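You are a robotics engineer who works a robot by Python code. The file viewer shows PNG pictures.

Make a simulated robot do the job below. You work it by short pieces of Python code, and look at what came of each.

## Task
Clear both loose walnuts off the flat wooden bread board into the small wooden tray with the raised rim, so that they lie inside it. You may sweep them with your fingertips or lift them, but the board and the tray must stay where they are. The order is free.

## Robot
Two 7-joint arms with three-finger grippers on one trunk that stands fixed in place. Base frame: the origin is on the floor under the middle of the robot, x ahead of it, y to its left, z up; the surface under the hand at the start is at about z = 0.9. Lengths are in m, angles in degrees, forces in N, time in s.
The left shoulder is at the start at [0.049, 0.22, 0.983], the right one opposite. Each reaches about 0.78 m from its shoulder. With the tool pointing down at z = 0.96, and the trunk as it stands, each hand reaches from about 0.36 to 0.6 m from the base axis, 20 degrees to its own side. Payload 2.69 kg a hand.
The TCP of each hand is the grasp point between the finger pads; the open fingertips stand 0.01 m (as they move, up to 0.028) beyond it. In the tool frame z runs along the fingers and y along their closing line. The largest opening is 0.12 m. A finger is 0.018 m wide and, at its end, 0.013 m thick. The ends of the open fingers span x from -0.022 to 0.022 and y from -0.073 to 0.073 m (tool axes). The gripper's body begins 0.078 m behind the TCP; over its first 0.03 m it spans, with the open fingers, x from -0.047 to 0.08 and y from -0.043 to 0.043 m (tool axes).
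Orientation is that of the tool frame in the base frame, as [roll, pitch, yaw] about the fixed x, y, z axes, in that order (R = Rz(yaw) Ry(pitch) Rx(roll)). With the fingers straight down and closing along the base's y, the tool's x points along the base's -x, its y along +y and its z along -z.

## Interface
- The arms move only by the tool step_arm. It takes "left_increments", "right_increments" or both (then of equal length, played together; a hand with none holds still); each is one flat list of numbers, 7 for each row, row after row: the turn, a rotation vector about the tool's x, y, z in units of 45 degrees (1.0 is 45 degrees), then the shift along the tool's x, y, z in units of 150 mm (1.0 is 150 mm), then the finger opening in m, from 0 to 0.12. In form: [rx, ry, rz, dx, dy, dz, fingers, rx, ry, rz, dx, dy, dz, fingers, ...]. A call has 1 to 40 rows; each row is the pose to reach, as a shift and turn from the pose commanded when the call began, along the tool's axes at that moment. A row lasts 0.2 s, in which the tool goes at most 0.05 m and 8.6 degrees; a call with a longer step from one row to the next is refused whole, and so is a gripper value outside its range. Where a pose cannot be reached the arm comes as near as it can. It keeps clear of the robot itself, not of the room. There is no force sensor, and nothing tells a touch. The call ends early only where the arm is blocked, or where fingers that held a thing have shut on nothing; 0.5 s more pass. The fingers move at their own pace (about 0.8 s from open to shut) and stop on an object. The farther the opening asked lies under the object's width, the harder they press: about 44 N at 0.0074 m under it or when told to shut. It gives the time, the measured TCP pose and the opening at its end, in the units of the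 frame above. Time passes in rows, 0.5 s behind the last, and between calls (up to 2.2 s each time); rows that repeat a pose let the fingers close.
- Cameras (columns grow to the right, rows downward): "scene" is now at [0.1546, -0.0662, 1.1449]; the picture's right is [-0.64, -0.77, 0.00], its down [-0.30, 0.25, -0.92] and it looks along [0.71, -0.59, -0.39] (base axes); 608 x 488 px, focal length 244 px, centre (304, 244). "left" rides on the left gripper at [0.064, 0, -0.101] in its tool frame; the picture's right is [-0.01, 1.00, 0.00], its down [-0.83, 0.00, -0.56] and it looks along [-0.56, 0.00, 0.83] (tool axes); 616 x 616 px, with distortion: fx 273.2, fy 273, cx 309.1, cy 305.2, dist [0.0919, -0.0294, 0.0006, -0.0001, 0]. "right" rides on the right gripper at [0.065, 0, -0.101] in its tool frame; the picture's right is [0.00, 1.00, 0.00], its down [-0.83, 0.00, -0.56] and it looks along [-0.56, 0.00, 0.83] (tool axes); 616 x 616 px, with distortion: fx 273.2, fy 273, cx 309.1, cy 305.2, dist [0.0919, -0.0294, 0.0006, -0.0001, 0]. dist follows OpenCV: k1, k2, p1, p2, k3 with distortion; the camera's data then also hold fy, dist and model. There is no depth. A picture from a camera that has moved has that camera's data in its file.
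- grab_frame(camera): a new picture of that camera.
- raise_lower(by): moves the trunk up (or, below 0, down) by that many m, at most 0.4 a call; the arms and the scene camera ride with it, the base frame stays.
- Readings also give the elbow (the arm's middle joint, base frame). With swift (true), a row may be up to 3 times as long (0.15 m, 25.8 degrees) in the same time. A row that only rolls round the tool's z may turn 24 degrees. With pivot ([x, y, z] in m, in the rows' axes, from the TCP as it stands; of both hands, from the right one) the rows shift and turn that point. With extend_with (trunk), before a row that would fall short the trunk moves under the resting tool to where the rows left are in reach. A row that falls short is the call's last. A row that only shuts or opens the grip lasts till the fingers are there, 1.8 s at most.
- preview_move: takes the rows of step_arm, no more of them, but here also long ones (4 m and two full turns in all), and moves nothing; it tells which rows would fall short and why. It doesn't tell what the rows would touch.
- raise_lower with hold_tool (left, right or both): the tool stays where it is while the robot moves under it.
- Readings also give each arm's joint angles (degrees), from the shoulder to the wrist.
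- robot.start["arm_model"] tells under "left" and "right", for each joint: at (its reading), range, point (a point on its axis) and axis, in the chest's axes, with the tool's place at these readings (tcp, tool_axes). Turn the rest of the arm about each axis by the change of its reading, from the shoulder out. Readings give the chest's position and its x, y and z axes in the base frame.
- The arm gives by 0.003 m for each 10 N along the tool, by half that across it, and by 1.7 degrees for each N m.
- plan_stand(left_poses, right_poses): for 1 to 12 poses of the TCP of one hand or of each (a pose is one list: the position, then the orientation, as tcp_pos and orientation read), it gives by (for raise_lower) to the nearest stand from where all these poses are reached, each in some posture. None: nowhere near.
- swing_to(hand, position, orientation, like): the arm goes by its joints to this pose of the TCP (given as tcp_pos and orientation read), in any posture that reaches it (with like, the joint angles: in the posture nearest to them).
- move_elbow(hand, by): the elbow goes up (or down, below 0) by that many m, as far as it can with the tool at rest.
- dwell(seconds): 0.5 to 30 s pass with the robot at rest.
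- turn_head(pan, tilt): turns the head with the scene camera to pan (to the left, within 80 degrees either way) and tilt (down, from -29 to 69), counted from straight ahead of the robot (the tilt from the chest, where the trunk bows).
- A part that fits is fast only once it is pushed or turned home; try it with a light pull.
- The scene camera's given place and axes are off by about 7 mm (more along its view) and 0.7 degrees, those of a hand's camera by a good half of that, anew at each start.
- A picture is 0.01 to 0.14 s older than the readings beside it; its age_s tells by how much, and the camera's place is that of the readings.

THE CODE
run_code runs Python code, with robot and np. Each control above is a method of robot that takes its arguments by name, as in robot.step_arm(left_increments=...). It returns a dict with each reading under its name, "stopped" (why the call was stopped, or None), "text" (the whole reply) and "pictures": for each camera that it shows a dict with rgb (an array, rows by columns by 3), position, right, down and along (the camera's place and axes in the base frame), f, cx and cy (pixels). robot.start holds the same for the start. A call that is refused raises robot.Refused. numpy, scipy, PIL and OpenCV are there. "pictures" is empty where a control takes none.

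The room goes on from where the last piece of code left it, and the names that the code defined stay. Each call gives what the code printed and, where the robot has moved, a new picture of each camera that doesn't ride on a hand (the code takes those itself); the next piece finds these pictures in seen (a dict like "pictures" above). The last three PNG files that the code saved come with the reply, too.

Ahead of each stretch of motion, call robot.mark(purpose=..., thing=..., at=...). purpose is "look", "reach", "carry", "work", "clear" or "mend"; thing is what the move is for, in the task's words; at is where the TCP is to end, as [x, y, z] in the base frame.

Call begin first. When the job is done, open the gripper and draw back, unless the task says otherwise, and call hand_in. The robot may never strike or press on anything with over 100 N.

Request:
begin()

```text
The code runs in /workdir/runs/start0.
time: 0.0
left_tcp_pos: [0.277, -0.0441, 1.114]
left_orientation: [-180.0, 0.1, -180.0]
left_gripper_width: 0.12
left_joint angles: [169.6, 0.6, 94.0, 68.8, -38.2, -109.9, 80.0]
left_elbow: [0.2157, 0.1974, 1.2194]
right_tcp_pos: [0.298, -0.3728, 1.1125]
right_orientation: [-180.0, 0.1, 179.8]
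right_gripper_width: 0.1199
right_joint angles: [169.6, -20.4, -90.3, 83.4, 38.8, -111.8, -73.6]
right_elbow: [0.2142, -0.1449, 1.2122]
trunk travel left (down, up): [-0.353, 0.084]
chest position: [0.0314, 0.0003, 0.9922]
chest axes: [[0.9042, -0.0004, -0.427], [0.0004, 1.0, 0.0], [0.427, -0.0002, 0.9042]]
head pan, tilt: [-39.9, 22.9]
at 0 s; pictures: scene
```

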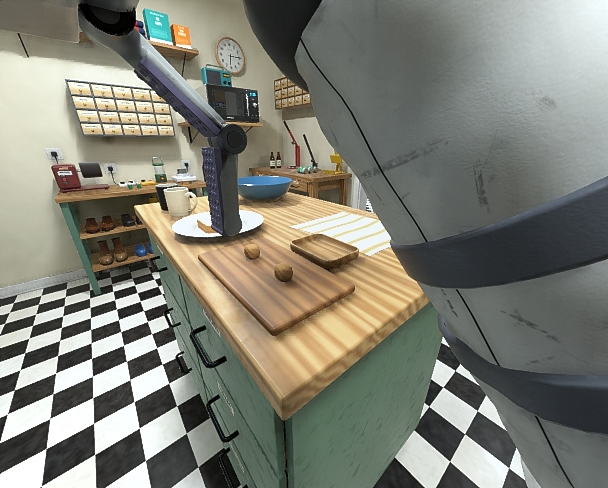

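```python
from PIL import Image
import json
print(robot.start.keys())
print(robot.start['text'])
print(robot.start['arm_model'])
P={}
for c in ['scene','left','right']:
    r=robot.grab_frame(camera=c)
    p=r['pictures'][c]; P[c]=p
    print(c,{k:v for k,v in p.items() if k!='rgb'})
    im=Image.fromarray(p['rgb'])
    im.resize((im.width*2,im.height*2),Image.LANCZOS).save(f'{c}0.png')
```

```text
dict_keys(['stopped', 'text', 'time', 'left_tcp_pos', 'left_orientation', 'left_gripper_width', 'left_joint angles', 'left_elbow', 'right_tcp_pos', 'right_orientation', 'right_gripper_width', 'right_joint angles', 'right_elbow', 'trunk travel left (down, up)', 'chest position', 'chest axes', 'head pan, tilt', 'pictures', 'arm_model'])
time: 0.0
left_tcp_pos: [0.277, -0.0441, 1.114]
left_orientation: [-180.0, 0.1, -180.0]
left_gripper_width: 0.12
left_joint angles: [169.6, 0.6, 94.0, 68.8, -38.2, -109.9, 80.0]
left_elbow: [0.2157, 0.1974, 1.2194]
right_tcp_pos: [0.298, -0.3728, 1.1125]
right_orientation: [-180.0, 0.1, 179.8]
right_gripper_width: 0.1199
right_joint angles: [169.6, -20.4, -90.3, 83.4, 38.8, -111.8, -73.6]
right_elbow: [0.2142, -0.1449, 1.2122]
trunk travel left (down, up): [-0.353, 0.084]
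chest position: [0.0314, 0.0003, 0.9922]
chest axes: [[0.9042, -0.0004, -0.427], [0.0004, 1.0, 0.0], [0.427, -0.0002, 0.9042]]
head pan, tilt: [-39.9, 22.9]
{'left': {'at': [169.6, 0.61, 94.04, 68.75, -38.22, -109.9, 79.95], 'range': [[-66.0, 170.0], [-23.0, 147.0], [-147.0, 147.0], [2.0, 144.0], [-164.0, 164.0], [-115.0, 115.0], [-172.0, 172.0]], 'point': [[0.02, 0.1542, 0.0], [0.02, 0.2202, 0.0], [0.0358, 0.2211, 0.0859], [0.0707, 0.1951, 0.2871], [0.0764, 0.1259, 0.3453], [0.0768, -0.0433, 0.4144], [0.1004, -0.0433, 0.3646]], 'axis': [[0.0, -1.0, 0.0], [-0.9836, 0.0, 0.1806], [-0.1806, -0.0106, -0.9835], [0.9812, -0.0705, -0.1794], [-0.0026, 0.9258, -0.378], [-0.8902, -0.1743, -0.4209], [-0.4275, 0.0002, 0.904]], 'slides': [False, False, False, False, False, False, False], 'tcp': [0.1711, -0.0433, 0.2151], 'tool_axes': [[-0.904, 0.0001, -0.4275], [0.0002, 1.0, -0.0002], [0.4275, -0.0002, -0.904]]}, 'right': {'at': [169.6, -20.38, -90.32, 83.37, 38.83, -111.81, -73.64], 'range': [[-66.0, 170.0], [-23.0, 147.0], [-147.0, 147.0], [2.0, 144.0], [-164.0, 164.0], [-115.0, 115.0], [-172.0, 172.0]], 'point': [[0.02, -0.1542, 0.0], [0.02, -0.2202, 0.0], [0.0348, -0.1898, 0.0805], [0.0709, -0.1454, 0.2782], [0.082, -0.2091, 0.3415], [0.096, -0.372, 0.4234], [0.1195, -0.372, 0.3736]], 'axis': [[0.0, -1.0, 0.0], [0.9836, 0.0, -0.1805], [0.1692, 0.3483, 0.922], [0.9839, -0.0052, -0.1785], [0.0765, -0.8909, 0.4477], [-0.8677, -0.2807, -0.4103], [0.4276, -0.0006, -0.904]], 'slides': [False, False, False, False, False, False, False], 'tcp': [0.1903, -0.3721, 0.2241], 'tool_axes': [[-0.904, 0.001, -0.4276], [0.0012, 1.0, -0.0001], [0.4276, -0.0006, -0.904]]}}
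scene {'position': array([ 0.1546, -0.0662,  1.1449]), 'right': array([-0.6415, -0.7671,  0.    ]), 'down': array([-0.2987,  0.2498, -0.9211]), 'along': array([ 0.7066, -0.5909, -0.3893]), 'f': 244.3, 'cx': 304.0, 'cy': 244.0, 'age_s': 0.051}
left {'position': array([ 0.2137, -0.0432,  1.2149]), 'right': array([ 5.1e-03,  1.0e+00, -5.0e-04]), 'down': array([ 0.8302, -0.004 ,  0.5573]), 'along': array([ 0.5573, -0.0033, -0.8303]), 'f': 273.2, 'cx': 309.1, 'cy': 305.2, 'fy': 273.0, 'dist': array([ 0.0919, -0.0294,  0.0006, -0.0001,  0.    ]), 'model': 'radial', 'age_s': 0.019}
right {'position': array([ 0.2346, -0.3724,  1.2131]), 'right': array([-0.0046,  1.    , -0.0012]), 'down': array([0.8318, 0.0045, 0.5551]), 'along': array([ 0.5551,  0.0017, -0.8318]), 'f': 273.2, 'cx': 309.1, 'cy': 305.2, 'fy': 273.0, 'dist': array([ 0.0919, -0.0294,  0.0006, -0.0001,  0.    ]), 'model': 'radial', 'age_s': 0.025}
at 0 s; pictures: scene0.png, left0.png, right0.png
```

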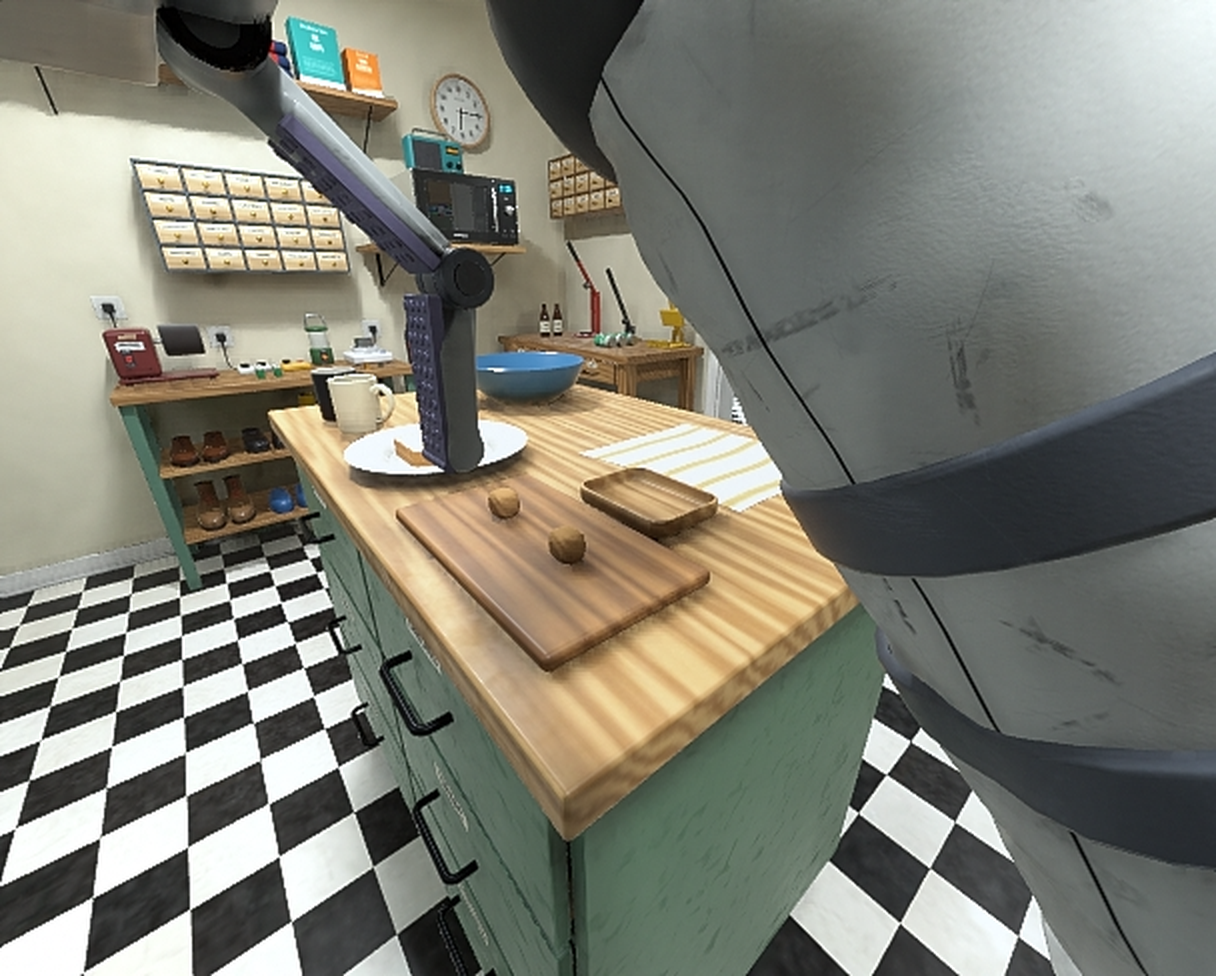

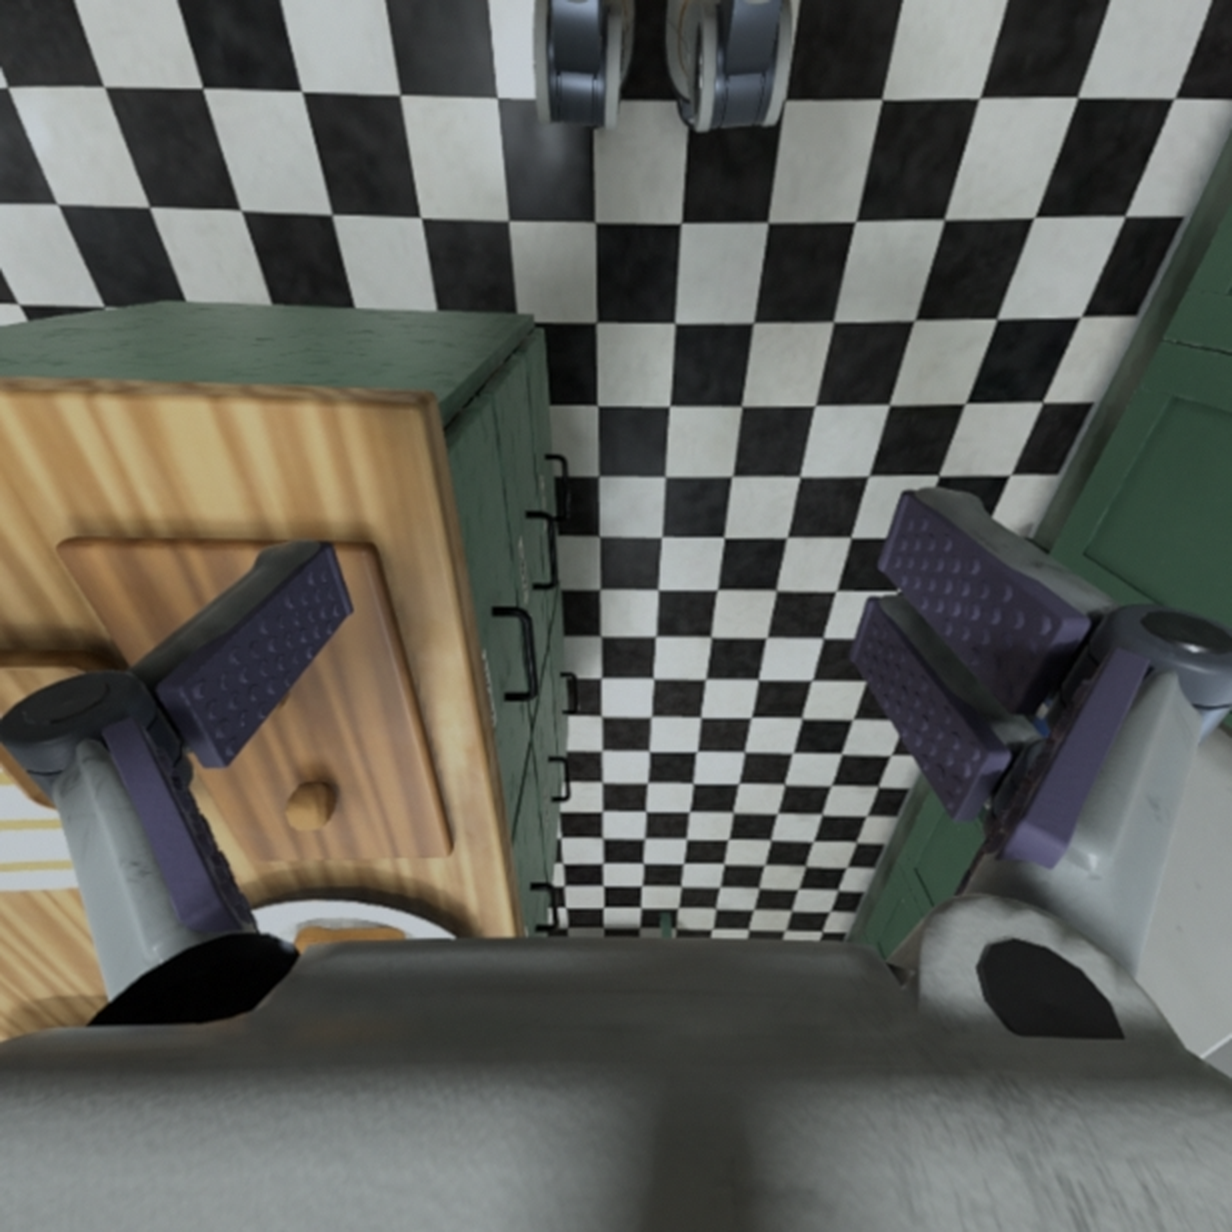

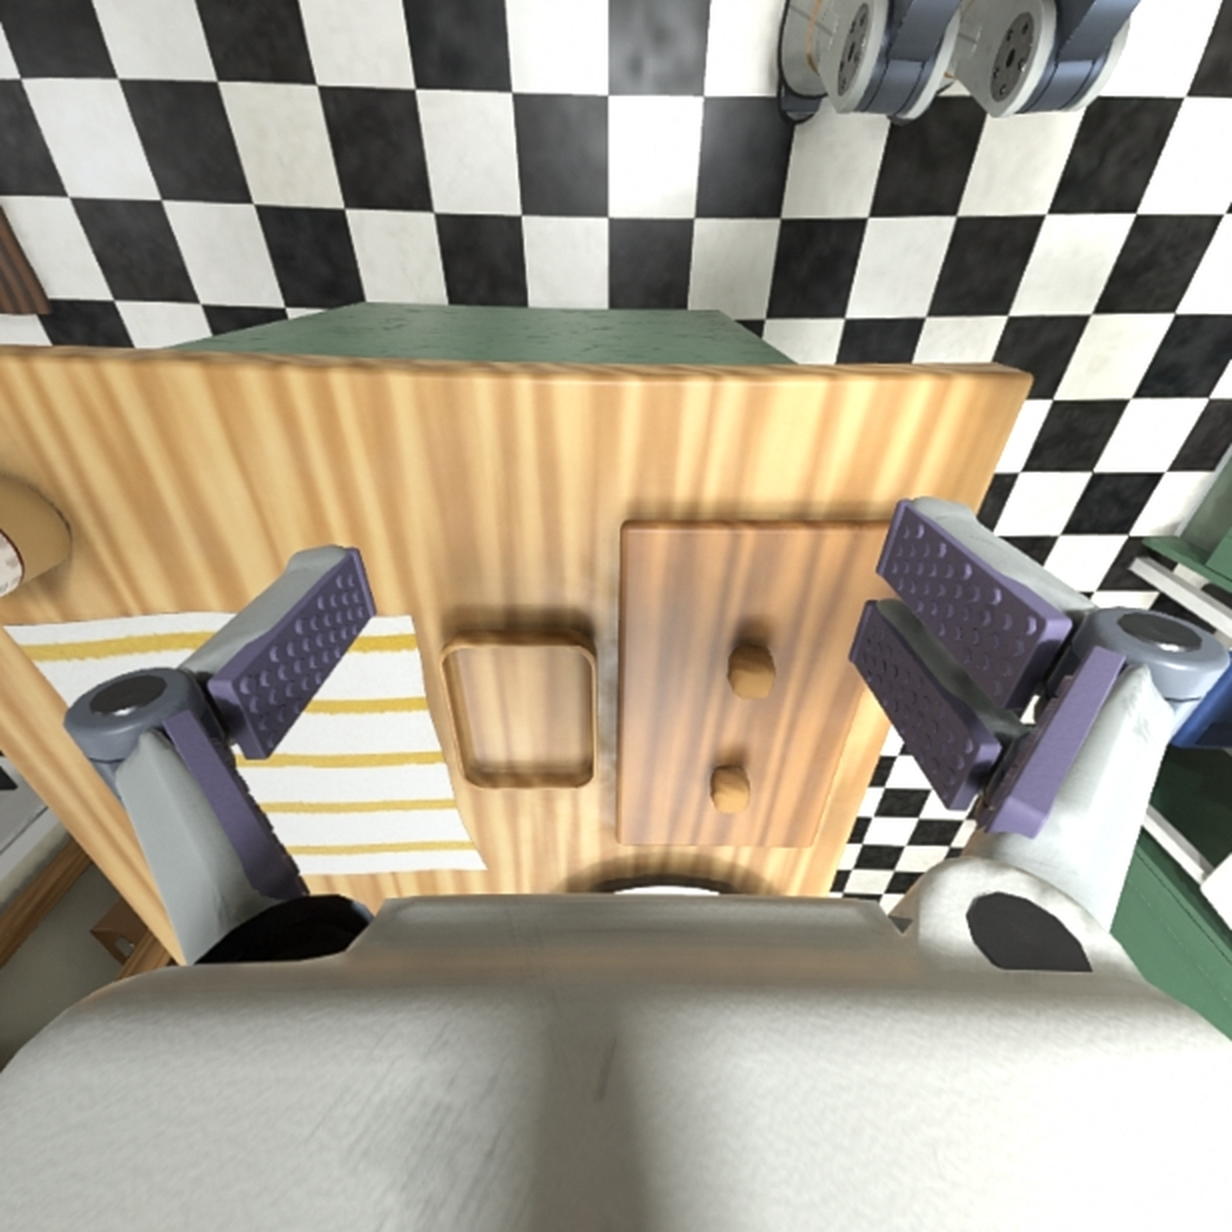

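```python
import cv2
from scipy.spatial.transform import Rotation as Rot
def ray(p,u,v):
    if 'dist' in p:
        K=np.array([[p['f'],0,p['cx']],[0,p['fy'],p['cy']],[0,0,1]])
        x,y=cv2.undistortPoints(np.array([[[u,v]]],float),K,np.array(p['dist']))[0,0]
    else:
        x,y=(u-p['cx'])/p['f'],(v-p['cy'])/p['f']
    d=x*p['right']+y*p['down']+p['along']
    return np.array(p['position']),d/np.linalg.norm(d)
def proj(p,X):
    d=np.array(X)-p['position']; c=np.array([d@p['right'],d@p['down'],d@p['along']])
    K=np.array([[p['f'],0,p['cx']],[0,p.get('fy',p['f']),p['cy']],[0,0,1]])
    return cv2.projectPoints(c[None],np.zeros(3),np.zeros(3),K,np.array(p.get('dist',np.zeros(5))))[0][0,0]
def tri(rs):
    A=np.zeros((3,3));b=np.zeros(3)
    for o,d in rs:
        M=np.eye(3)-np.outer(d,d);A+=M;b+=M@o
    X=np.linalg.solve(A,b)
    return X,[round(float(np.linalg.norm(np.cross(X-o,d))),4) for o,d in rs]
def onz(p,u,v,z):
    o,d=ray(p,u,v);return o+d*(z-o[2])/d[2]
np.set_printoptions(precision=4,suppress=True)
def crop(p,box,s,name):
    im=Image.fromarray(p['rgb']).crop(box)
    im.resize((im.width*s,im.height*s),Image.BICUBIC).save(name)
print('A',tri([ray(P['right'],376,335),ray(P['scene'],283.5,272.5)]))
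print('B',tri([ray(P['right'],365.5,394.5),ray(P['scene'],252,251),ray(P['left'],155,403)]))
crop(P['right'],(210,250,450,440),5,'cr.png')
crop(P['scene'],(190,220,370,345),7,'cs.png')
crop(P['left'],(0,250,240,450),5,'cl.png')
```

```text
A (array([ 0.4708, -0.2824,  0.9292]), [0.0006, 0.0006])
B (array([ 0.5857, -0.2844,  0.9327]), [0.0015, 0.0026, 0.002])
at 0 s; pictures: cr.png, cs.png, cl.png
```

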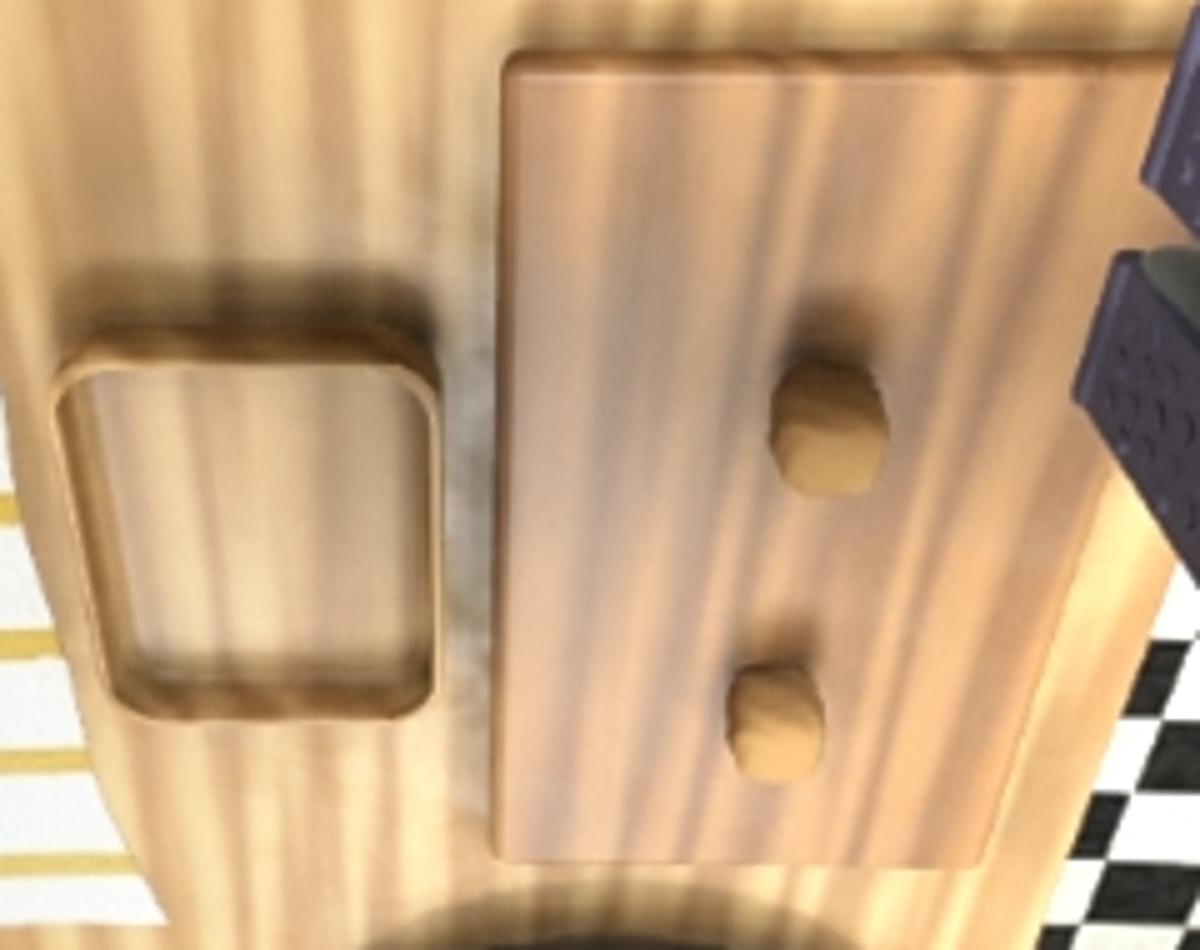

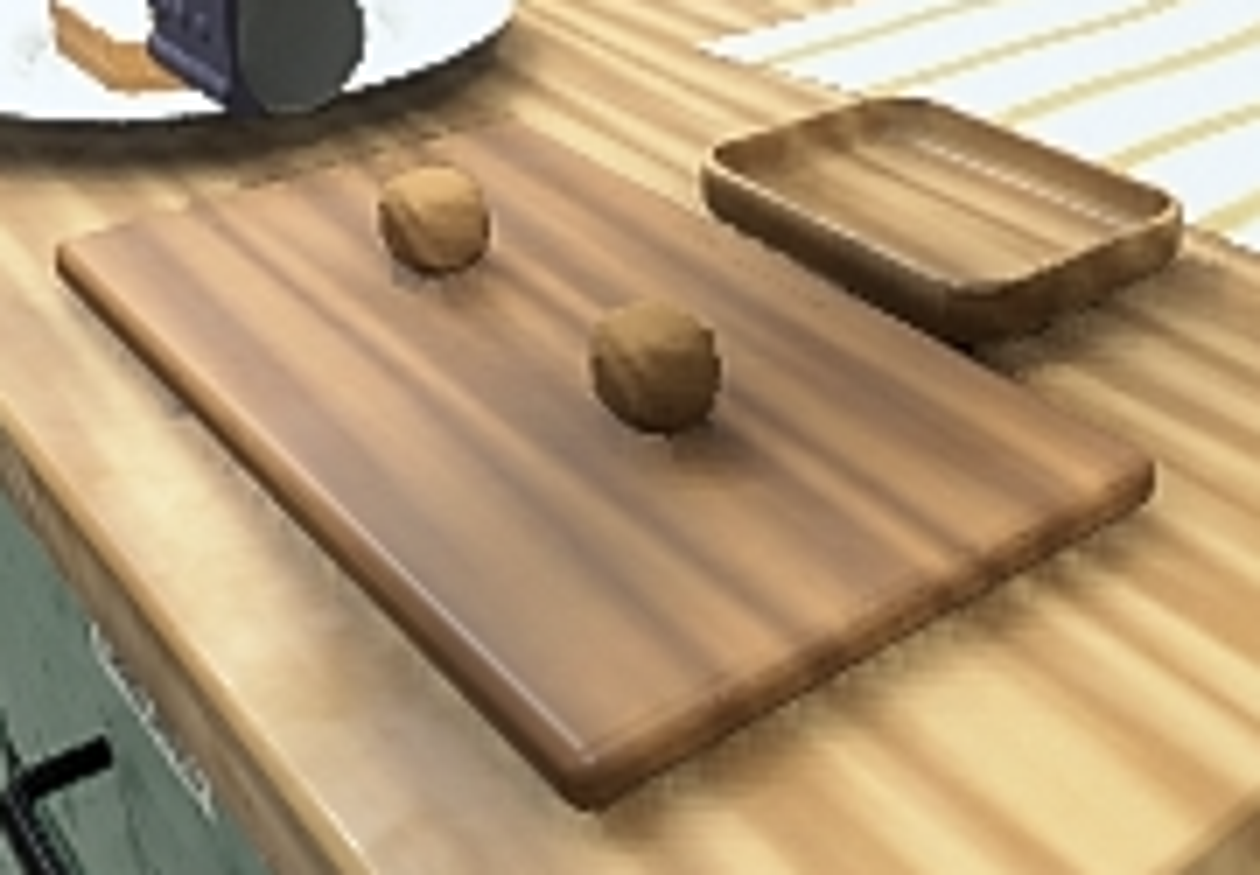

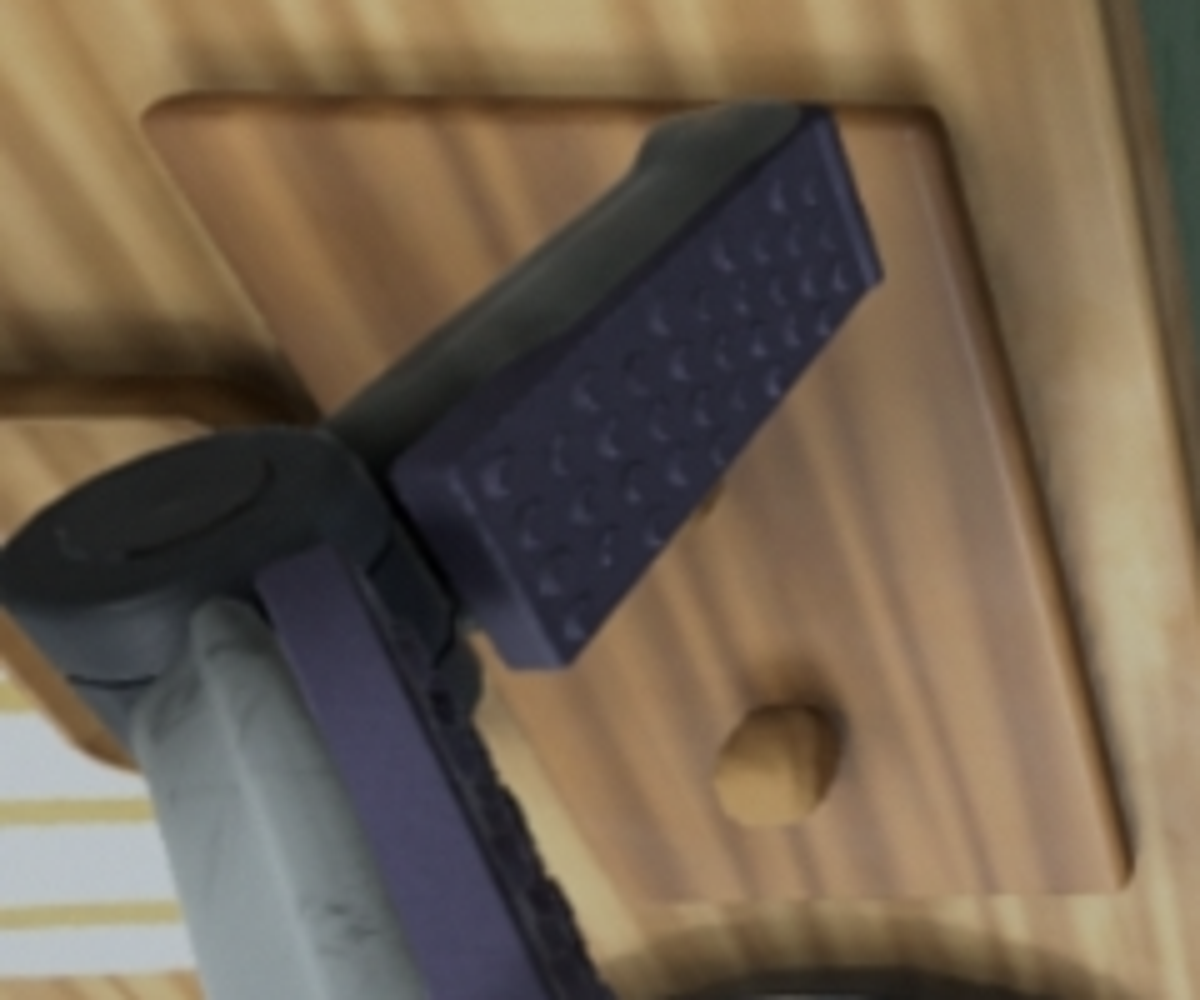

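```python
R_=lambda x,y:ray(P['right'],210+x/5-.5,250+y/5-.5)
S_=lambda x,y:ray(P['scene'],190+x/7-.5,220+y/7-.5)
L_=lambda x,y:ray(P['left'],0+x/5-.5,250+y/5-.5)
print('A',tri([R_(829,428),S_(655,367)]))
print('B',tri([R_(776,724),S_(434,219),L_(776,766)]), tri([R_(776,724),L_(776,766)]))
print('board near right top',tri([R_(512,72),S_(1148,460),L_(152,125)]))
print('board near left top',tri([S_(588,760),L_(915,125)]))
print('board far left top',tri([R_(980,865),S_(62,245),L_(1118,890)]))
print('board far right top',tri([R_(500,860),S_(515,118),L_(635,900)]))
print('tray near left',tri([R_(420,385),S_(965,293)]))
print('tray near right',tri([R_(70,385),S_(1178,208)]))
print('tray far left',tri([R_(425,710),S_(708,158)]))
print('tray far right',tri([R_(125,710),S_(895,100)]))
print('table corner',tri([ray(P['right'],1030/2,378/2),ray(P['scene'],567/2,800/2),ray(P['left'],430/2,403/2)]))
for z in (0.92,0.925):
  for n,(x,y) in dict(a=(240,365),b=(270,722),c=(440,540),d=(75,540)).items():
    o,d=R_(x,y);print(z,n,o+d*(z-o[2])/d[2])
# walnut sizes
for c,X,w in (('right',[0.4708,-0.2824,0.9292],118/5),('right',[0.5857,-0.2844,0.9327],98/5),('scene',[0.4708,-0.2824,0.9292],132/7),('scene',[0.5857,-0.2844,0.9327],112/7)):
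    p=P[c];print(w/p['f']*((np.array(X)-p['position'])@p['along']))
print(robot.plan_stand(right_poses=[[0.47,-0.282,0.93,180,0,180],[0.586,-0.284,0.93,180,0,180],[0.5,-0.44,0.93,180,0,180],[0.55,-0.44,0.93,180,0,180]]))
```

```text
A (array([ 0.4719, -0.2829,  0.929 ]), [0.0001, 0.0001])
B (array([ 0.5868, -0.285 ,  0.932 ]), [0.001, 0.0026, 0.0025]) (array([ 0.5839, -0.2856,  0.9349]), [0.0005, 0.0005])
board near right top (array([ 0.3744, -0.3679,  0.9141]), [0.0009, 0.0045, 0.0044])
board near left top (array([ 0.3608, -0.1891,  0.9318]), [0.0005, 0.0005])
board far left top (array([ 0.6804, -0.2009,  0.9154]), [0.0013, 0.0025, 0.0017])
board far right top (array([ 0.6821, -0.3699,  0.915 ]), [0.0013, 0.0026, 0.0025])
tray near left (array([ 0.4697, -0.3931,  0.9148]), [0.0004, 0.0004])
tray near right (array([ 0.468 , -0.4886,  0.9161]), [0.0004, 0.0004])
tray far left (array([ 0.5998, -0.3951,  0.9174]), [0.001, 0.001])
tray far right (array([ 0.6091, -0.4942,  0.9112]), [0.0006, 0.0006])
table corner (array([ 0.2962, -0.1546,  0.8941]), [0.003, 0.0062, 0.0084])
0.92 a [ 0.4585 -0.4409  0.92  ]
0.92 b [ 0.6037 -0.445   0.92  ]
0.92 c [ 0.5229 -0.3884  0.92  ]
0.92 d [ 0.5227 -0.4949  0.92  ]
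0.925 a [ 0.4547 -0.4397  0.925 ]
0.925 b [ 0.5974 -0.4437  0.925 ]
0.925 c [ 0.518  -0.3882  0.925 ]
0.925 d [ 0.5178 -0.4928  0.925 ]
0.03173868632503661
0.03072593641288434
0.03358867862698088
0.033804934916086785
{'stopped': None, 'text': 'by: None', 'by': None, 'pictures': {}}
at 0 s; pictures: scene
```

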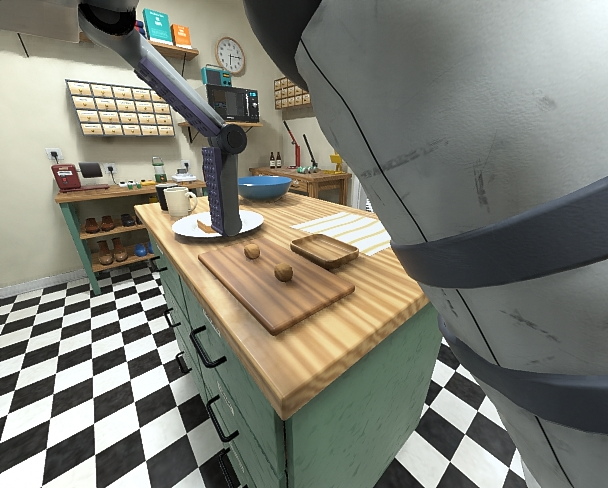

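```python
def Rm(o): return Rot.from_euler('xyz',o,degrees=True).as_matrix()
def eul(R): return Rot.from_matrix(R).as_euler('xyz',degrees=True)
R0=Rm([180,0,180])
def tool(lean=0,yaw=0):
    # lean: fingers point outwards (+x after yaw)
    return Rot.from_euler('z',yaw,degrees=True).as_matrix()@Rot.from_euler('y',-lean,degrees=True).as_matrix()@R0
print(tool(20,0))
cur_p=np.array(robot.start['right_tcp_pos']);cur_R=Rm(robot.start['right_orientation'])
def row(p,R,g,p0,Rr):
    rv=Rot.from_matrix(Rr.T@R).as_rotvec(degrees=True)/45
    d=Rr.T@(np.array(p)-p0)/0.15
    return [*map(float,rv),*map(float,d),float(g)]
T={'A':[0.472,-0.283,0.93],'B':[0.586,-0.285,0.93],'Bup':[0.586,-0.285,0.99],'T1':[0.5,-0.442,0.92],'T2':[0.56,-0.442,0.92],'T2up':[0.56,-0.442,0.99]}
for lean in (0,10,20,30):
  for yaw in (0,-20):
    out=[]
    for n,p in T.items():
        r=robot.plan_stand(right_poses=[[*p,*map(float,eul(tool(lean,yaw)))]])
        out.append((n,r['by']))
    print(lean,yaw,out)
for n,p in T.items():
  for lean in (0,20):
    print(n,lean,robot.preview_move(right_increments=row(p,tool(lean,0),0.07,cur_p,cur_R))['text'])
```

```text
[[-0.9397  0.      0.342 ]
 [ 0.      1.      0.    ]
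 [-0.342   0.     -0.9397]]
0 0 [('A', 0.0), ('B', None), ('Bup', None), ('T1', 0.0), ('T2', None), ('T2up', None)]
0 -20 [('A', 0.0), ('B', None), ('Bup', None), ('T1', 0.0), ('T2', None), ('T2up', None)]
10 0 [('A', 0.0), ('B', 0.0), ('Bup', None), ('T1', 0.0), ('T2', None), ('T2up', None)]
10 -20 [('A', 0.0), ('B', 0.0), ('Bup', None), ('T1', 0.0), ('T2', None), ('T2up', None)]
20 0 [('A', 0.0), ('B', 0.0), ('Bup', 0.0), ('T1', 0.0), ('T2', 0.0), ('T2up', 0.0)]
20 -20 [('A', 0.0), ('B', 0.0), ('Bup', 0.0), ('T1', 0.0), ('T2', 0.0), ('T2up', 0.0)]
30 0 [('A', 0.0), ('B', 0.0), ('Bup', 0.0), ('T1', 0.0), ('T2', 0.0), ('T2up', 0.0)]
30 -20 [('A', 0.0), ('B', 0.0), ('Bup', -0.1), ('T1', 0.0), ('T2', 0.0), ('T2up', 0.0)]
A 0 right hand would fall short: row 1 (row 1: the arm would meet the other arm; short by 0.234 m and 0.0 degrees; another posture of the arm reaches the last pose; with extend_with the robot looks for a place from which the rows are in reach)
A 20 right hand would fall short: row 1 (row 1: the arm would meet the other arm; short by 0.242 m and 18.0 degrees; another posture of the arm reaches the last pose; with extend_with the robot looks for a place from which the rows are in reach)
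B 0 right hand would fall short: row 1 (row 1: the arm is stretched; short by 0.005 m and 0.0 degrees; no clear posture reaches the last pose from here; it does with the tool turned by [0.0, -15.0, 0.0] degrees about the base axes; with extend_with the robot looks for a place from which the rows are in reach)
B 20 right hand would fall short: row 1 (row 1: the arm would meet the other arm; short by 0.307 m and 17.0 degrees; another posture of the arm reaches the last pose; with extend_with the robot looks for a place from which the rows are in reach)
Bup 0 right hand would fall short: row 1 (row 1: the arm is stretched; short by 0.04 m and 0.0 degrees; no clear posture reaches the last pose from here; it does with the tool turned by [21.0, -21.0, 0.0] degrees about the base axes; with extend_with the robot looks for a place from which the rows are in reach)
Bup 20 right hand would fall short: row 1 (row 1: the arm would meet the other arm; short by 0.258 m and 16.0 degrees; another posture of the arm reaches the last pose; with extend_with the robot looks for a place from which the rows are in reach)
T1 0 every row is in reach
T1 20 every row is in reach
T2 0 right hand would fall short: row 1 (row 1: the arm is stretched; short by 0.027 m and 0.0 degrees; no clear posture reaches the last pose from here; it does with the tool turned by [0.0, -30.0, 0.0] degrees about the base axes; with extend_with the robot looks for a place from which the rows are in reach)
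T2 20 every row is in reach
T2up 0 right hand would fall short: row 1 (row 1: joint 6 at its end (1 is at the shoulder); short by 0.062 m and 0.0 degrees; no clear posture reaches the last pose from here; it does with the tool turned by [0.0, -30.0, 0.0] degrees about the base axes; with extend_with the robot looks for a place from which the rows are in reach)
T2up 20 every row is in reach
at 0 s; pictures: scene
```

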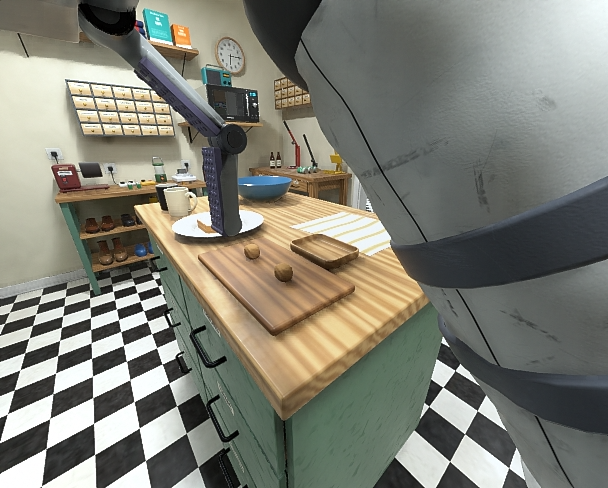

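```python
from scipy.spatial.transform import Slerp
from scipy.special import comb
def bez(ctrl,n,ease=True):
    ctrl=np.array(ctrl,float);k=len(ctrl)-1
    t=np.linspace(0,1,400)
    C=sum(comb(k,i)*(t**i*(1-t)**(k-i))[:,None]*ctrl[i] for i in range(k+1))
    s=np.r_[0,np.cumsum(np.linalg.norm(np.diff(C,axis=0),axis=1))];s/=max(s[-1],1e-9)
    u=np.arange(1,n+1)/n
    if ease: u=0.35*u+0.65*(3*u**2-2*u**3)
    return np.stack([np.interp(u,s,C[:,j]) for j in range(3)],1),u
def seg(ctrl,Ra,Rb,ga,gb,n):
    pts,u=bez(ctrl,n)
    sl=Slerp([0,1],Rot.from_matrix([Ra,Rb]))
    return [(p,sl(min(1,x)).as_matrix(),ga+(gb-ga)*min(1,x)) for p,x in zip(pts,u)]
def rows(path): 
    return [v for p,R,g in path for v in row(p,R,g,cur_p,cur_R)]
def prev(path): return robot.preview_move(right_increments=rows(path))['text']
RA=tool(5,0)
preA=np.array([0.466,-0.283,1.01])
for mid in ([0.40,-0.37,1.10],[0.45,-0.38,1.08],[0.45,-0.40,1.05],[0.45,-0.43,1.05]):
    path=seg([cur_p,mid,preA],cur_R,RA,0.12,0.065,9)
    print(mid,prev(path))
```

```text
[0.4, -0.37, 1.1] right hand would fall short: row 6, 7, 8, 9 (row 6: the arm would meet the other arm; short by 0.021 m and 0.0 degrees; another posture of the arm reaches the last pose; with extend_with the robot looks for a place from which the rows are in reach)
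[0.45, -0.38, 1.08] right hand would fall short: row 8, 9 (row 8: the arm would meet the other arm; short by 0.022 m and 0.0 degrees; another posture of the arm reaches the last pose; with extend_with the robot looks for a place from which the rows are in reach)
[0.45, -0.4, 1.05] right hand would fall short: row 8, 9 (row 8: the arm would meet the other arm; short by 0.024 m and 0.0 degrees; another posture of the arm reaches the last pose; with extend_with the robot looks for a place from which the rows are in reach)
[0.45, -0.43, 1.05] right hand would fall short: row 8, 9 (row 8: the arm would meet the other arm; short by 0.016 m and 0.0 degrees; another posture of the arm reaches the last pose; with extend_with the robot looks for a place from which the rows are in reach)
at 0 s; pictures: scene
```

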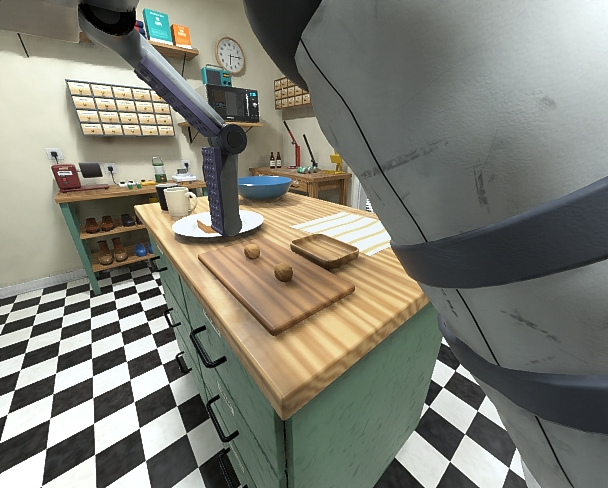

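```python
L_p=np.array(robot.start['left_tcp_pos']);L_R=Rm(robot.start['left_orientation'])
def lrows(path): return [v for p,R,g in path for v in row(p,R,g,L_p,L_R)]
def job(lA,lB,lT1,lT2,xT2=0.555):
    RA=tool(lA);RB=tool(lB)
    path=seg([cur_p,[0.43,-0.34,1.09],preA],cur_R,RA,0.12,0.065,9)
    W=[([0.47,-0.283,0.946],RA),([0.47,-0.29,0.99],RA),([0.485,-0.37,1.0],tool(lT1)),([0.497,-0.442,0.98],tool(lT1)),([0.497,-0.442,0.935],tool(lT1)),([0.497,-0.442,0.99],tool(lT1)),
       ([0.53,-0.36,1.01],RB),([0.565,-0.285,1.0],RB),([0.58,-0.285,0.946],RB),([0.57,-0.29,0.985],RB),([0.55,-0.37,0.995],tool(lT2)),([xT2-0.015,-0.442,0.98],tool(lT2)),([xT2-0.005,-0.442,0.935],tool(lT2)),([xT2-0.03,-0.442,1.0],tool(lT2))]
    path+=[(np.array(p),R,0.05) for p,R in W]
    return path
for d in ([0,0.06,0],[0,0.10,0],[0.02,0.12,0],[0.03,0.16,-0.02]):
    path=job(5,15,5,20)
    lp=seg([L_p,L_p+d],L_R,L_R,0.12,0.12,7); lp+= [lp[-1]]*(len(path)-len(lp))
    print(d,robot.preview_move(right_increments=rows(path),left_increments=lrows(lp))['text'])
```

```text
[0, 0.06, 0] every row is in reach
[0, 0.1, 0] every row is in reach
[0.02, 0.12, 0] every row is in reach
[0.03, 0.16, -0.02] every row is in reach
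at 0 s; pictures: scene
```

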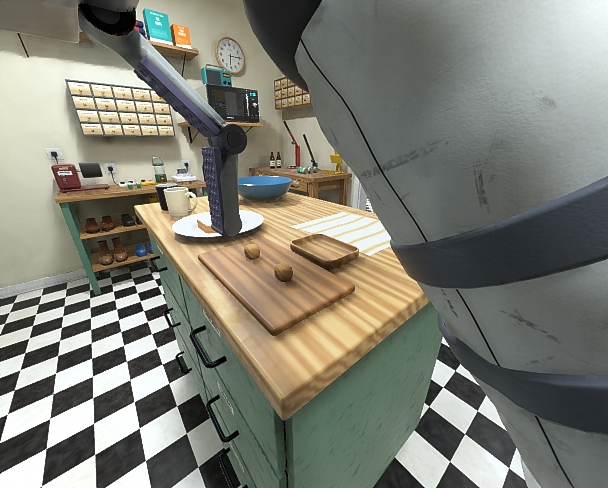

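```python
def go(path,lp=None):
    global cur_p,cur_R,cur_g,L_p,L_R
    kw=dict(right_increments=rows(path))
    if lp is not None: kw['left_increments']=lrows(lp)
    t=robot.preview_move(**kw)['text']
    if 'every row is in reach' not in t:
        print('NOT MOVED',t);return None
    r=robot.step_arm(**kw)
    cur_p,cur_R,cur_g=path[-1]
    if lp is not None: L_p,L_R,_=lp[-1]
    print(r['stopped']);print(r['text'])
    return r
def shot(name,c='right'):
    p=robot.grab_frame(camera=c)['pictures'][c];P[name]=p
    im=Image.fromarray(p['rgb']);im.resize((im.width*2,im.height*2),Image.LANCZOS).save(name+'.png')
    return p
RA=tool(0,0)
preA=np.array([0.470,-0.283,1.005])
path=seg([cur_p,[0.45,-0.31,1.09],preA],cur_R,RA,0.12,0.065,9)
lp=seg([L_p,L_p+[0,0.09,0]],L_R,L_R,0.12,0.12,6); lp+= [lp[-1]]*(len(path)-len(lp))
robot.mark(purpose='reach',thing='near walnut',at=[0.471,-0.283,0.947])
r=go(path,lp)
p=shot('r1')
print(proj(p,[0.4719,-0.2829,0.930])*2,proj(p,[0.586,-0.285,0.931])*2)
```

```text
None
time: 2.5
left_tcp_pos: [0.2785, 0.0465, 1.113]
left_orientation: [-180.0, 0.1, -180.0]
left_gripper_width: 0.12
left_joint angles: [169.6, 17.6, 93.7, 84.3, -37.4, -111.0, 79.0]
left_elbow: [0.2173, 0.2802, 1.2176]
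right_tcp_pos: [0.4699, -0.2817, 1.0064]
right_orientation: [179.7, 0.0, -179.9]
right_gripper_width: 0.0649
right_joint angles: [159.9, -23.4, -63.6, 70.3, 50.6, -98.9, -40.5]
right_elbow: [0.2591, -0.1289, 1.1684]
left joints allow a turn about the tool's z of: [250.0, -90.0]
right joints allow a turn about the tool's z of: [210.0, -140.0]
trunk travel left (down, up): [-0.353, 0.084]
chest position: [0.0315, 0.0003, 0.9917]
chest axes: [[0.9038, 0.0, -0.428], [0.0, 1.0, 0.0], [0.428, 0.0, 0.9038]]
head pan, tilt: [-39.9, 22.9]
[615.149  483.5832] [609.5166 727.4936]
at 2 s; pictures: scene, r1.png
```

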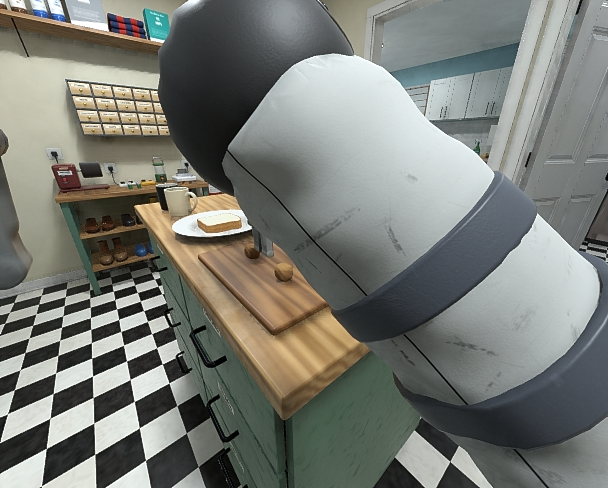

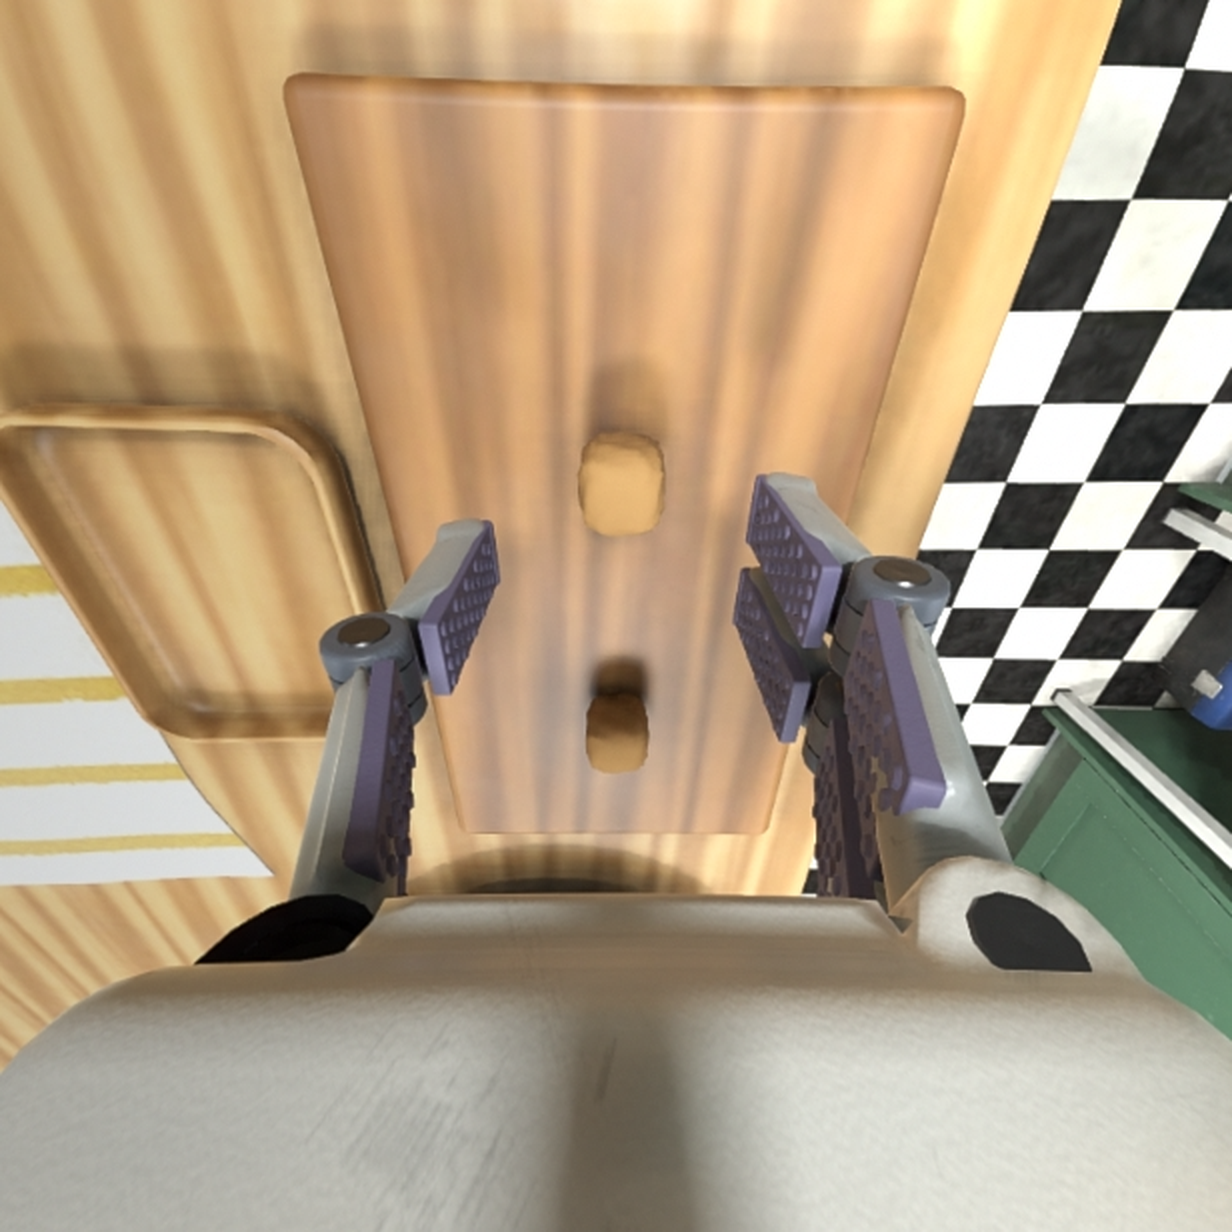

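```python
Q=lambda n,x,y:ray(P[n],x/2-.5,y/2-.5)
A,e=tri([R_(829,428),Q('r1',622,484)]);print('A',A,e)
B,e=tri([R_(776,724),Q('r1',617,731)]);print('B',B,e)
print('board near right top',tri([R_(515,76),Q('r1',298,96)]))
print('board far left top',tri([R_(980,865),Q('r1',767,833)]))
print('board far right top',tri([R_(500,860),Q('r1',462,831)]))
print('board near left top',tri([L_(915,125),Q('r1',950,110)]))
print('tray near left',tri([R_(420,385),Q('r1',298,452)]))
print('tray far right',tri([R_(125,710),Q('r1',160,728)]))
print('towel corner',tri([R_(168,925),Q('r1',272,876)]))
p=P['r1']
for X,w,l in ((A,86,105),(B,62,84)):
    z=(X-p['position'])@p['along'];print(w/2/p['f']*z,l/2/p['f']*z)
# fingertips in tool frame
tp=np.array(r['right_tcp_pos']);tR=Rm(r['right_orientation'])
for (x,y),yy in (((492,522),-0.0325),((499,582),-0.0325),((757,477),0.0325),((747,541),0.0325),((741,571),0.0325),((733,622),0.0325)):
    o,d=Q('r1',x,y);o=tR.T@(o-tp);d=tR.T@d
    print(o+d*(yy-o[1])/d[1])
crop(P['r1'],(260,190,360,400),6,'c1.png')
```

```text
A [ 0.4736 -0.2815  0.9263] [0.0008, 0.0008]
B [ 0.5938 -0.2826  0.9264] [0.0011, 0.0011]
board near right top (array([ 0.3786, -0.3669,  0.9066]), [0.0012, 0.0012])
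board far left top (array([ 0.715 , -0.1871,  0.8937]), [0.0001, 0.0001])
board far right top (array([ 0.6861, -0.3698,  0.913 ]), [0.0007, 0.0007])
board near left top (array([ 0.3764, -0.1985,  0.9085]), [0.004, 0.004])
tray near left (array([ 0.4682, -0.3927,  0.9151]), [0.0007, 0.0007])
tray far right (array([ 0.5962, -0.4903,  0.9195]), [0.0012, 0.0012])
towel corner (array([ 0.7448, -0.4984,  0.9007]), [0.0007, 0.0007])
0.029653162134422914 0.036204442140865184
0.028960562036628733 0.03923689050123893
[ 0.0068 -0.0325  0.0266]
[-0.0098 -0.0325  0.0252]
[0.0183 0.0325 0.0277]
[0.0014 0.0325 0.0277]
[-0.0083  0.0325  0.0292]
[-0.0255  0.0325  0.0296]
at 2 s; pictures: c1.png
```

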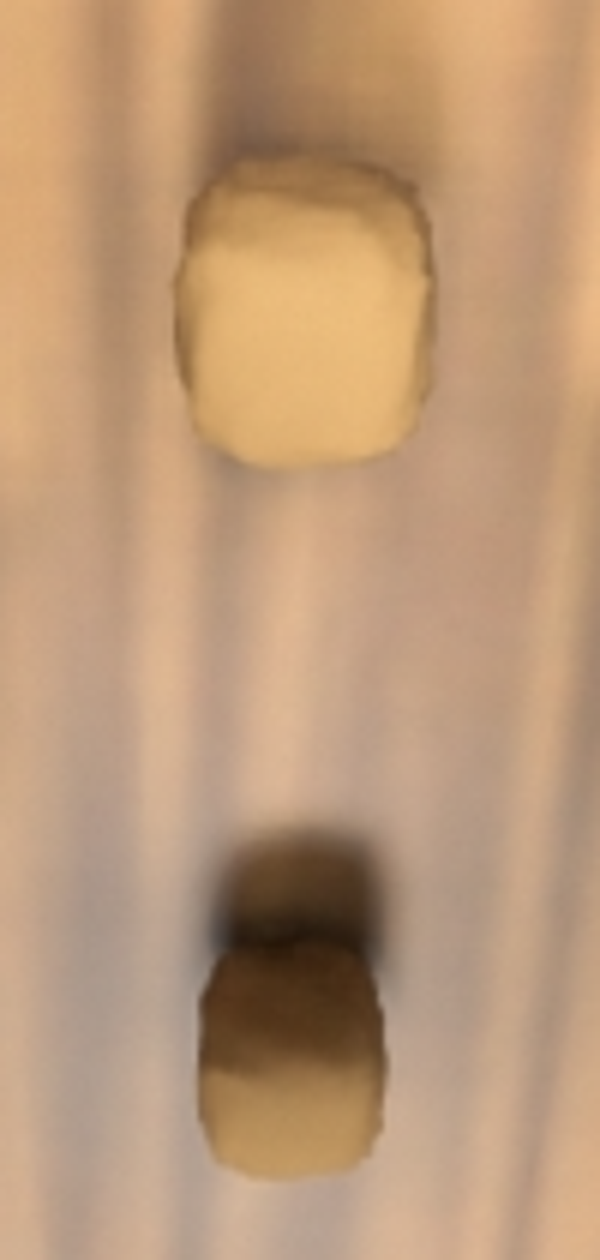

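```python
gA=np.array([0.4715,-0.282,0.945])
path=seg([cur_p,gA],cur_R,RA,0.065,0.055,4)+[(gA,RA,0.024)]
r=go(path)
p=shot('r2')
```

```text
None
time: 4.5
left_tcp_pos: [0.2786, 0.0465, 1.1129]
left_orientation: [-180.0, 0.1, -180.0]
left_gripper_width: 0.12
left_joint angles: [169.5, 17.6, 93.7, 84.5, -37.4, -110.8, 79.0]
left_elbow: [0.2173, 0.2802, 1.2176]
right_tcp_pos: [0.4723, -0.2811, 0.9454]
right_orientation: [-179.9, 0.1, 180.0]
right_gripper_width: 0.0286
right_joint angles: [161.5, -23.6, -51.4, 80.2, 46.2, -84.8, -39.9]
right_elbow: [0.2564, -0.1244, 1.1707]
right joints allow a turn about the tool's z of: [210.0, -140.0]
trunk travel left (down, up): [-0.353, 0.084]
chest position: [0.0313, 0.0003, 0.9925]
chest axes: [[0.9045, 0.0, -0.4266], [0.0, 1.0, 0.0], [0.4266, 0.0, 0.9045]]
head pan, tilt: [-39.9, 22.9]
at 5 s; pictures: scene, r2.png
```

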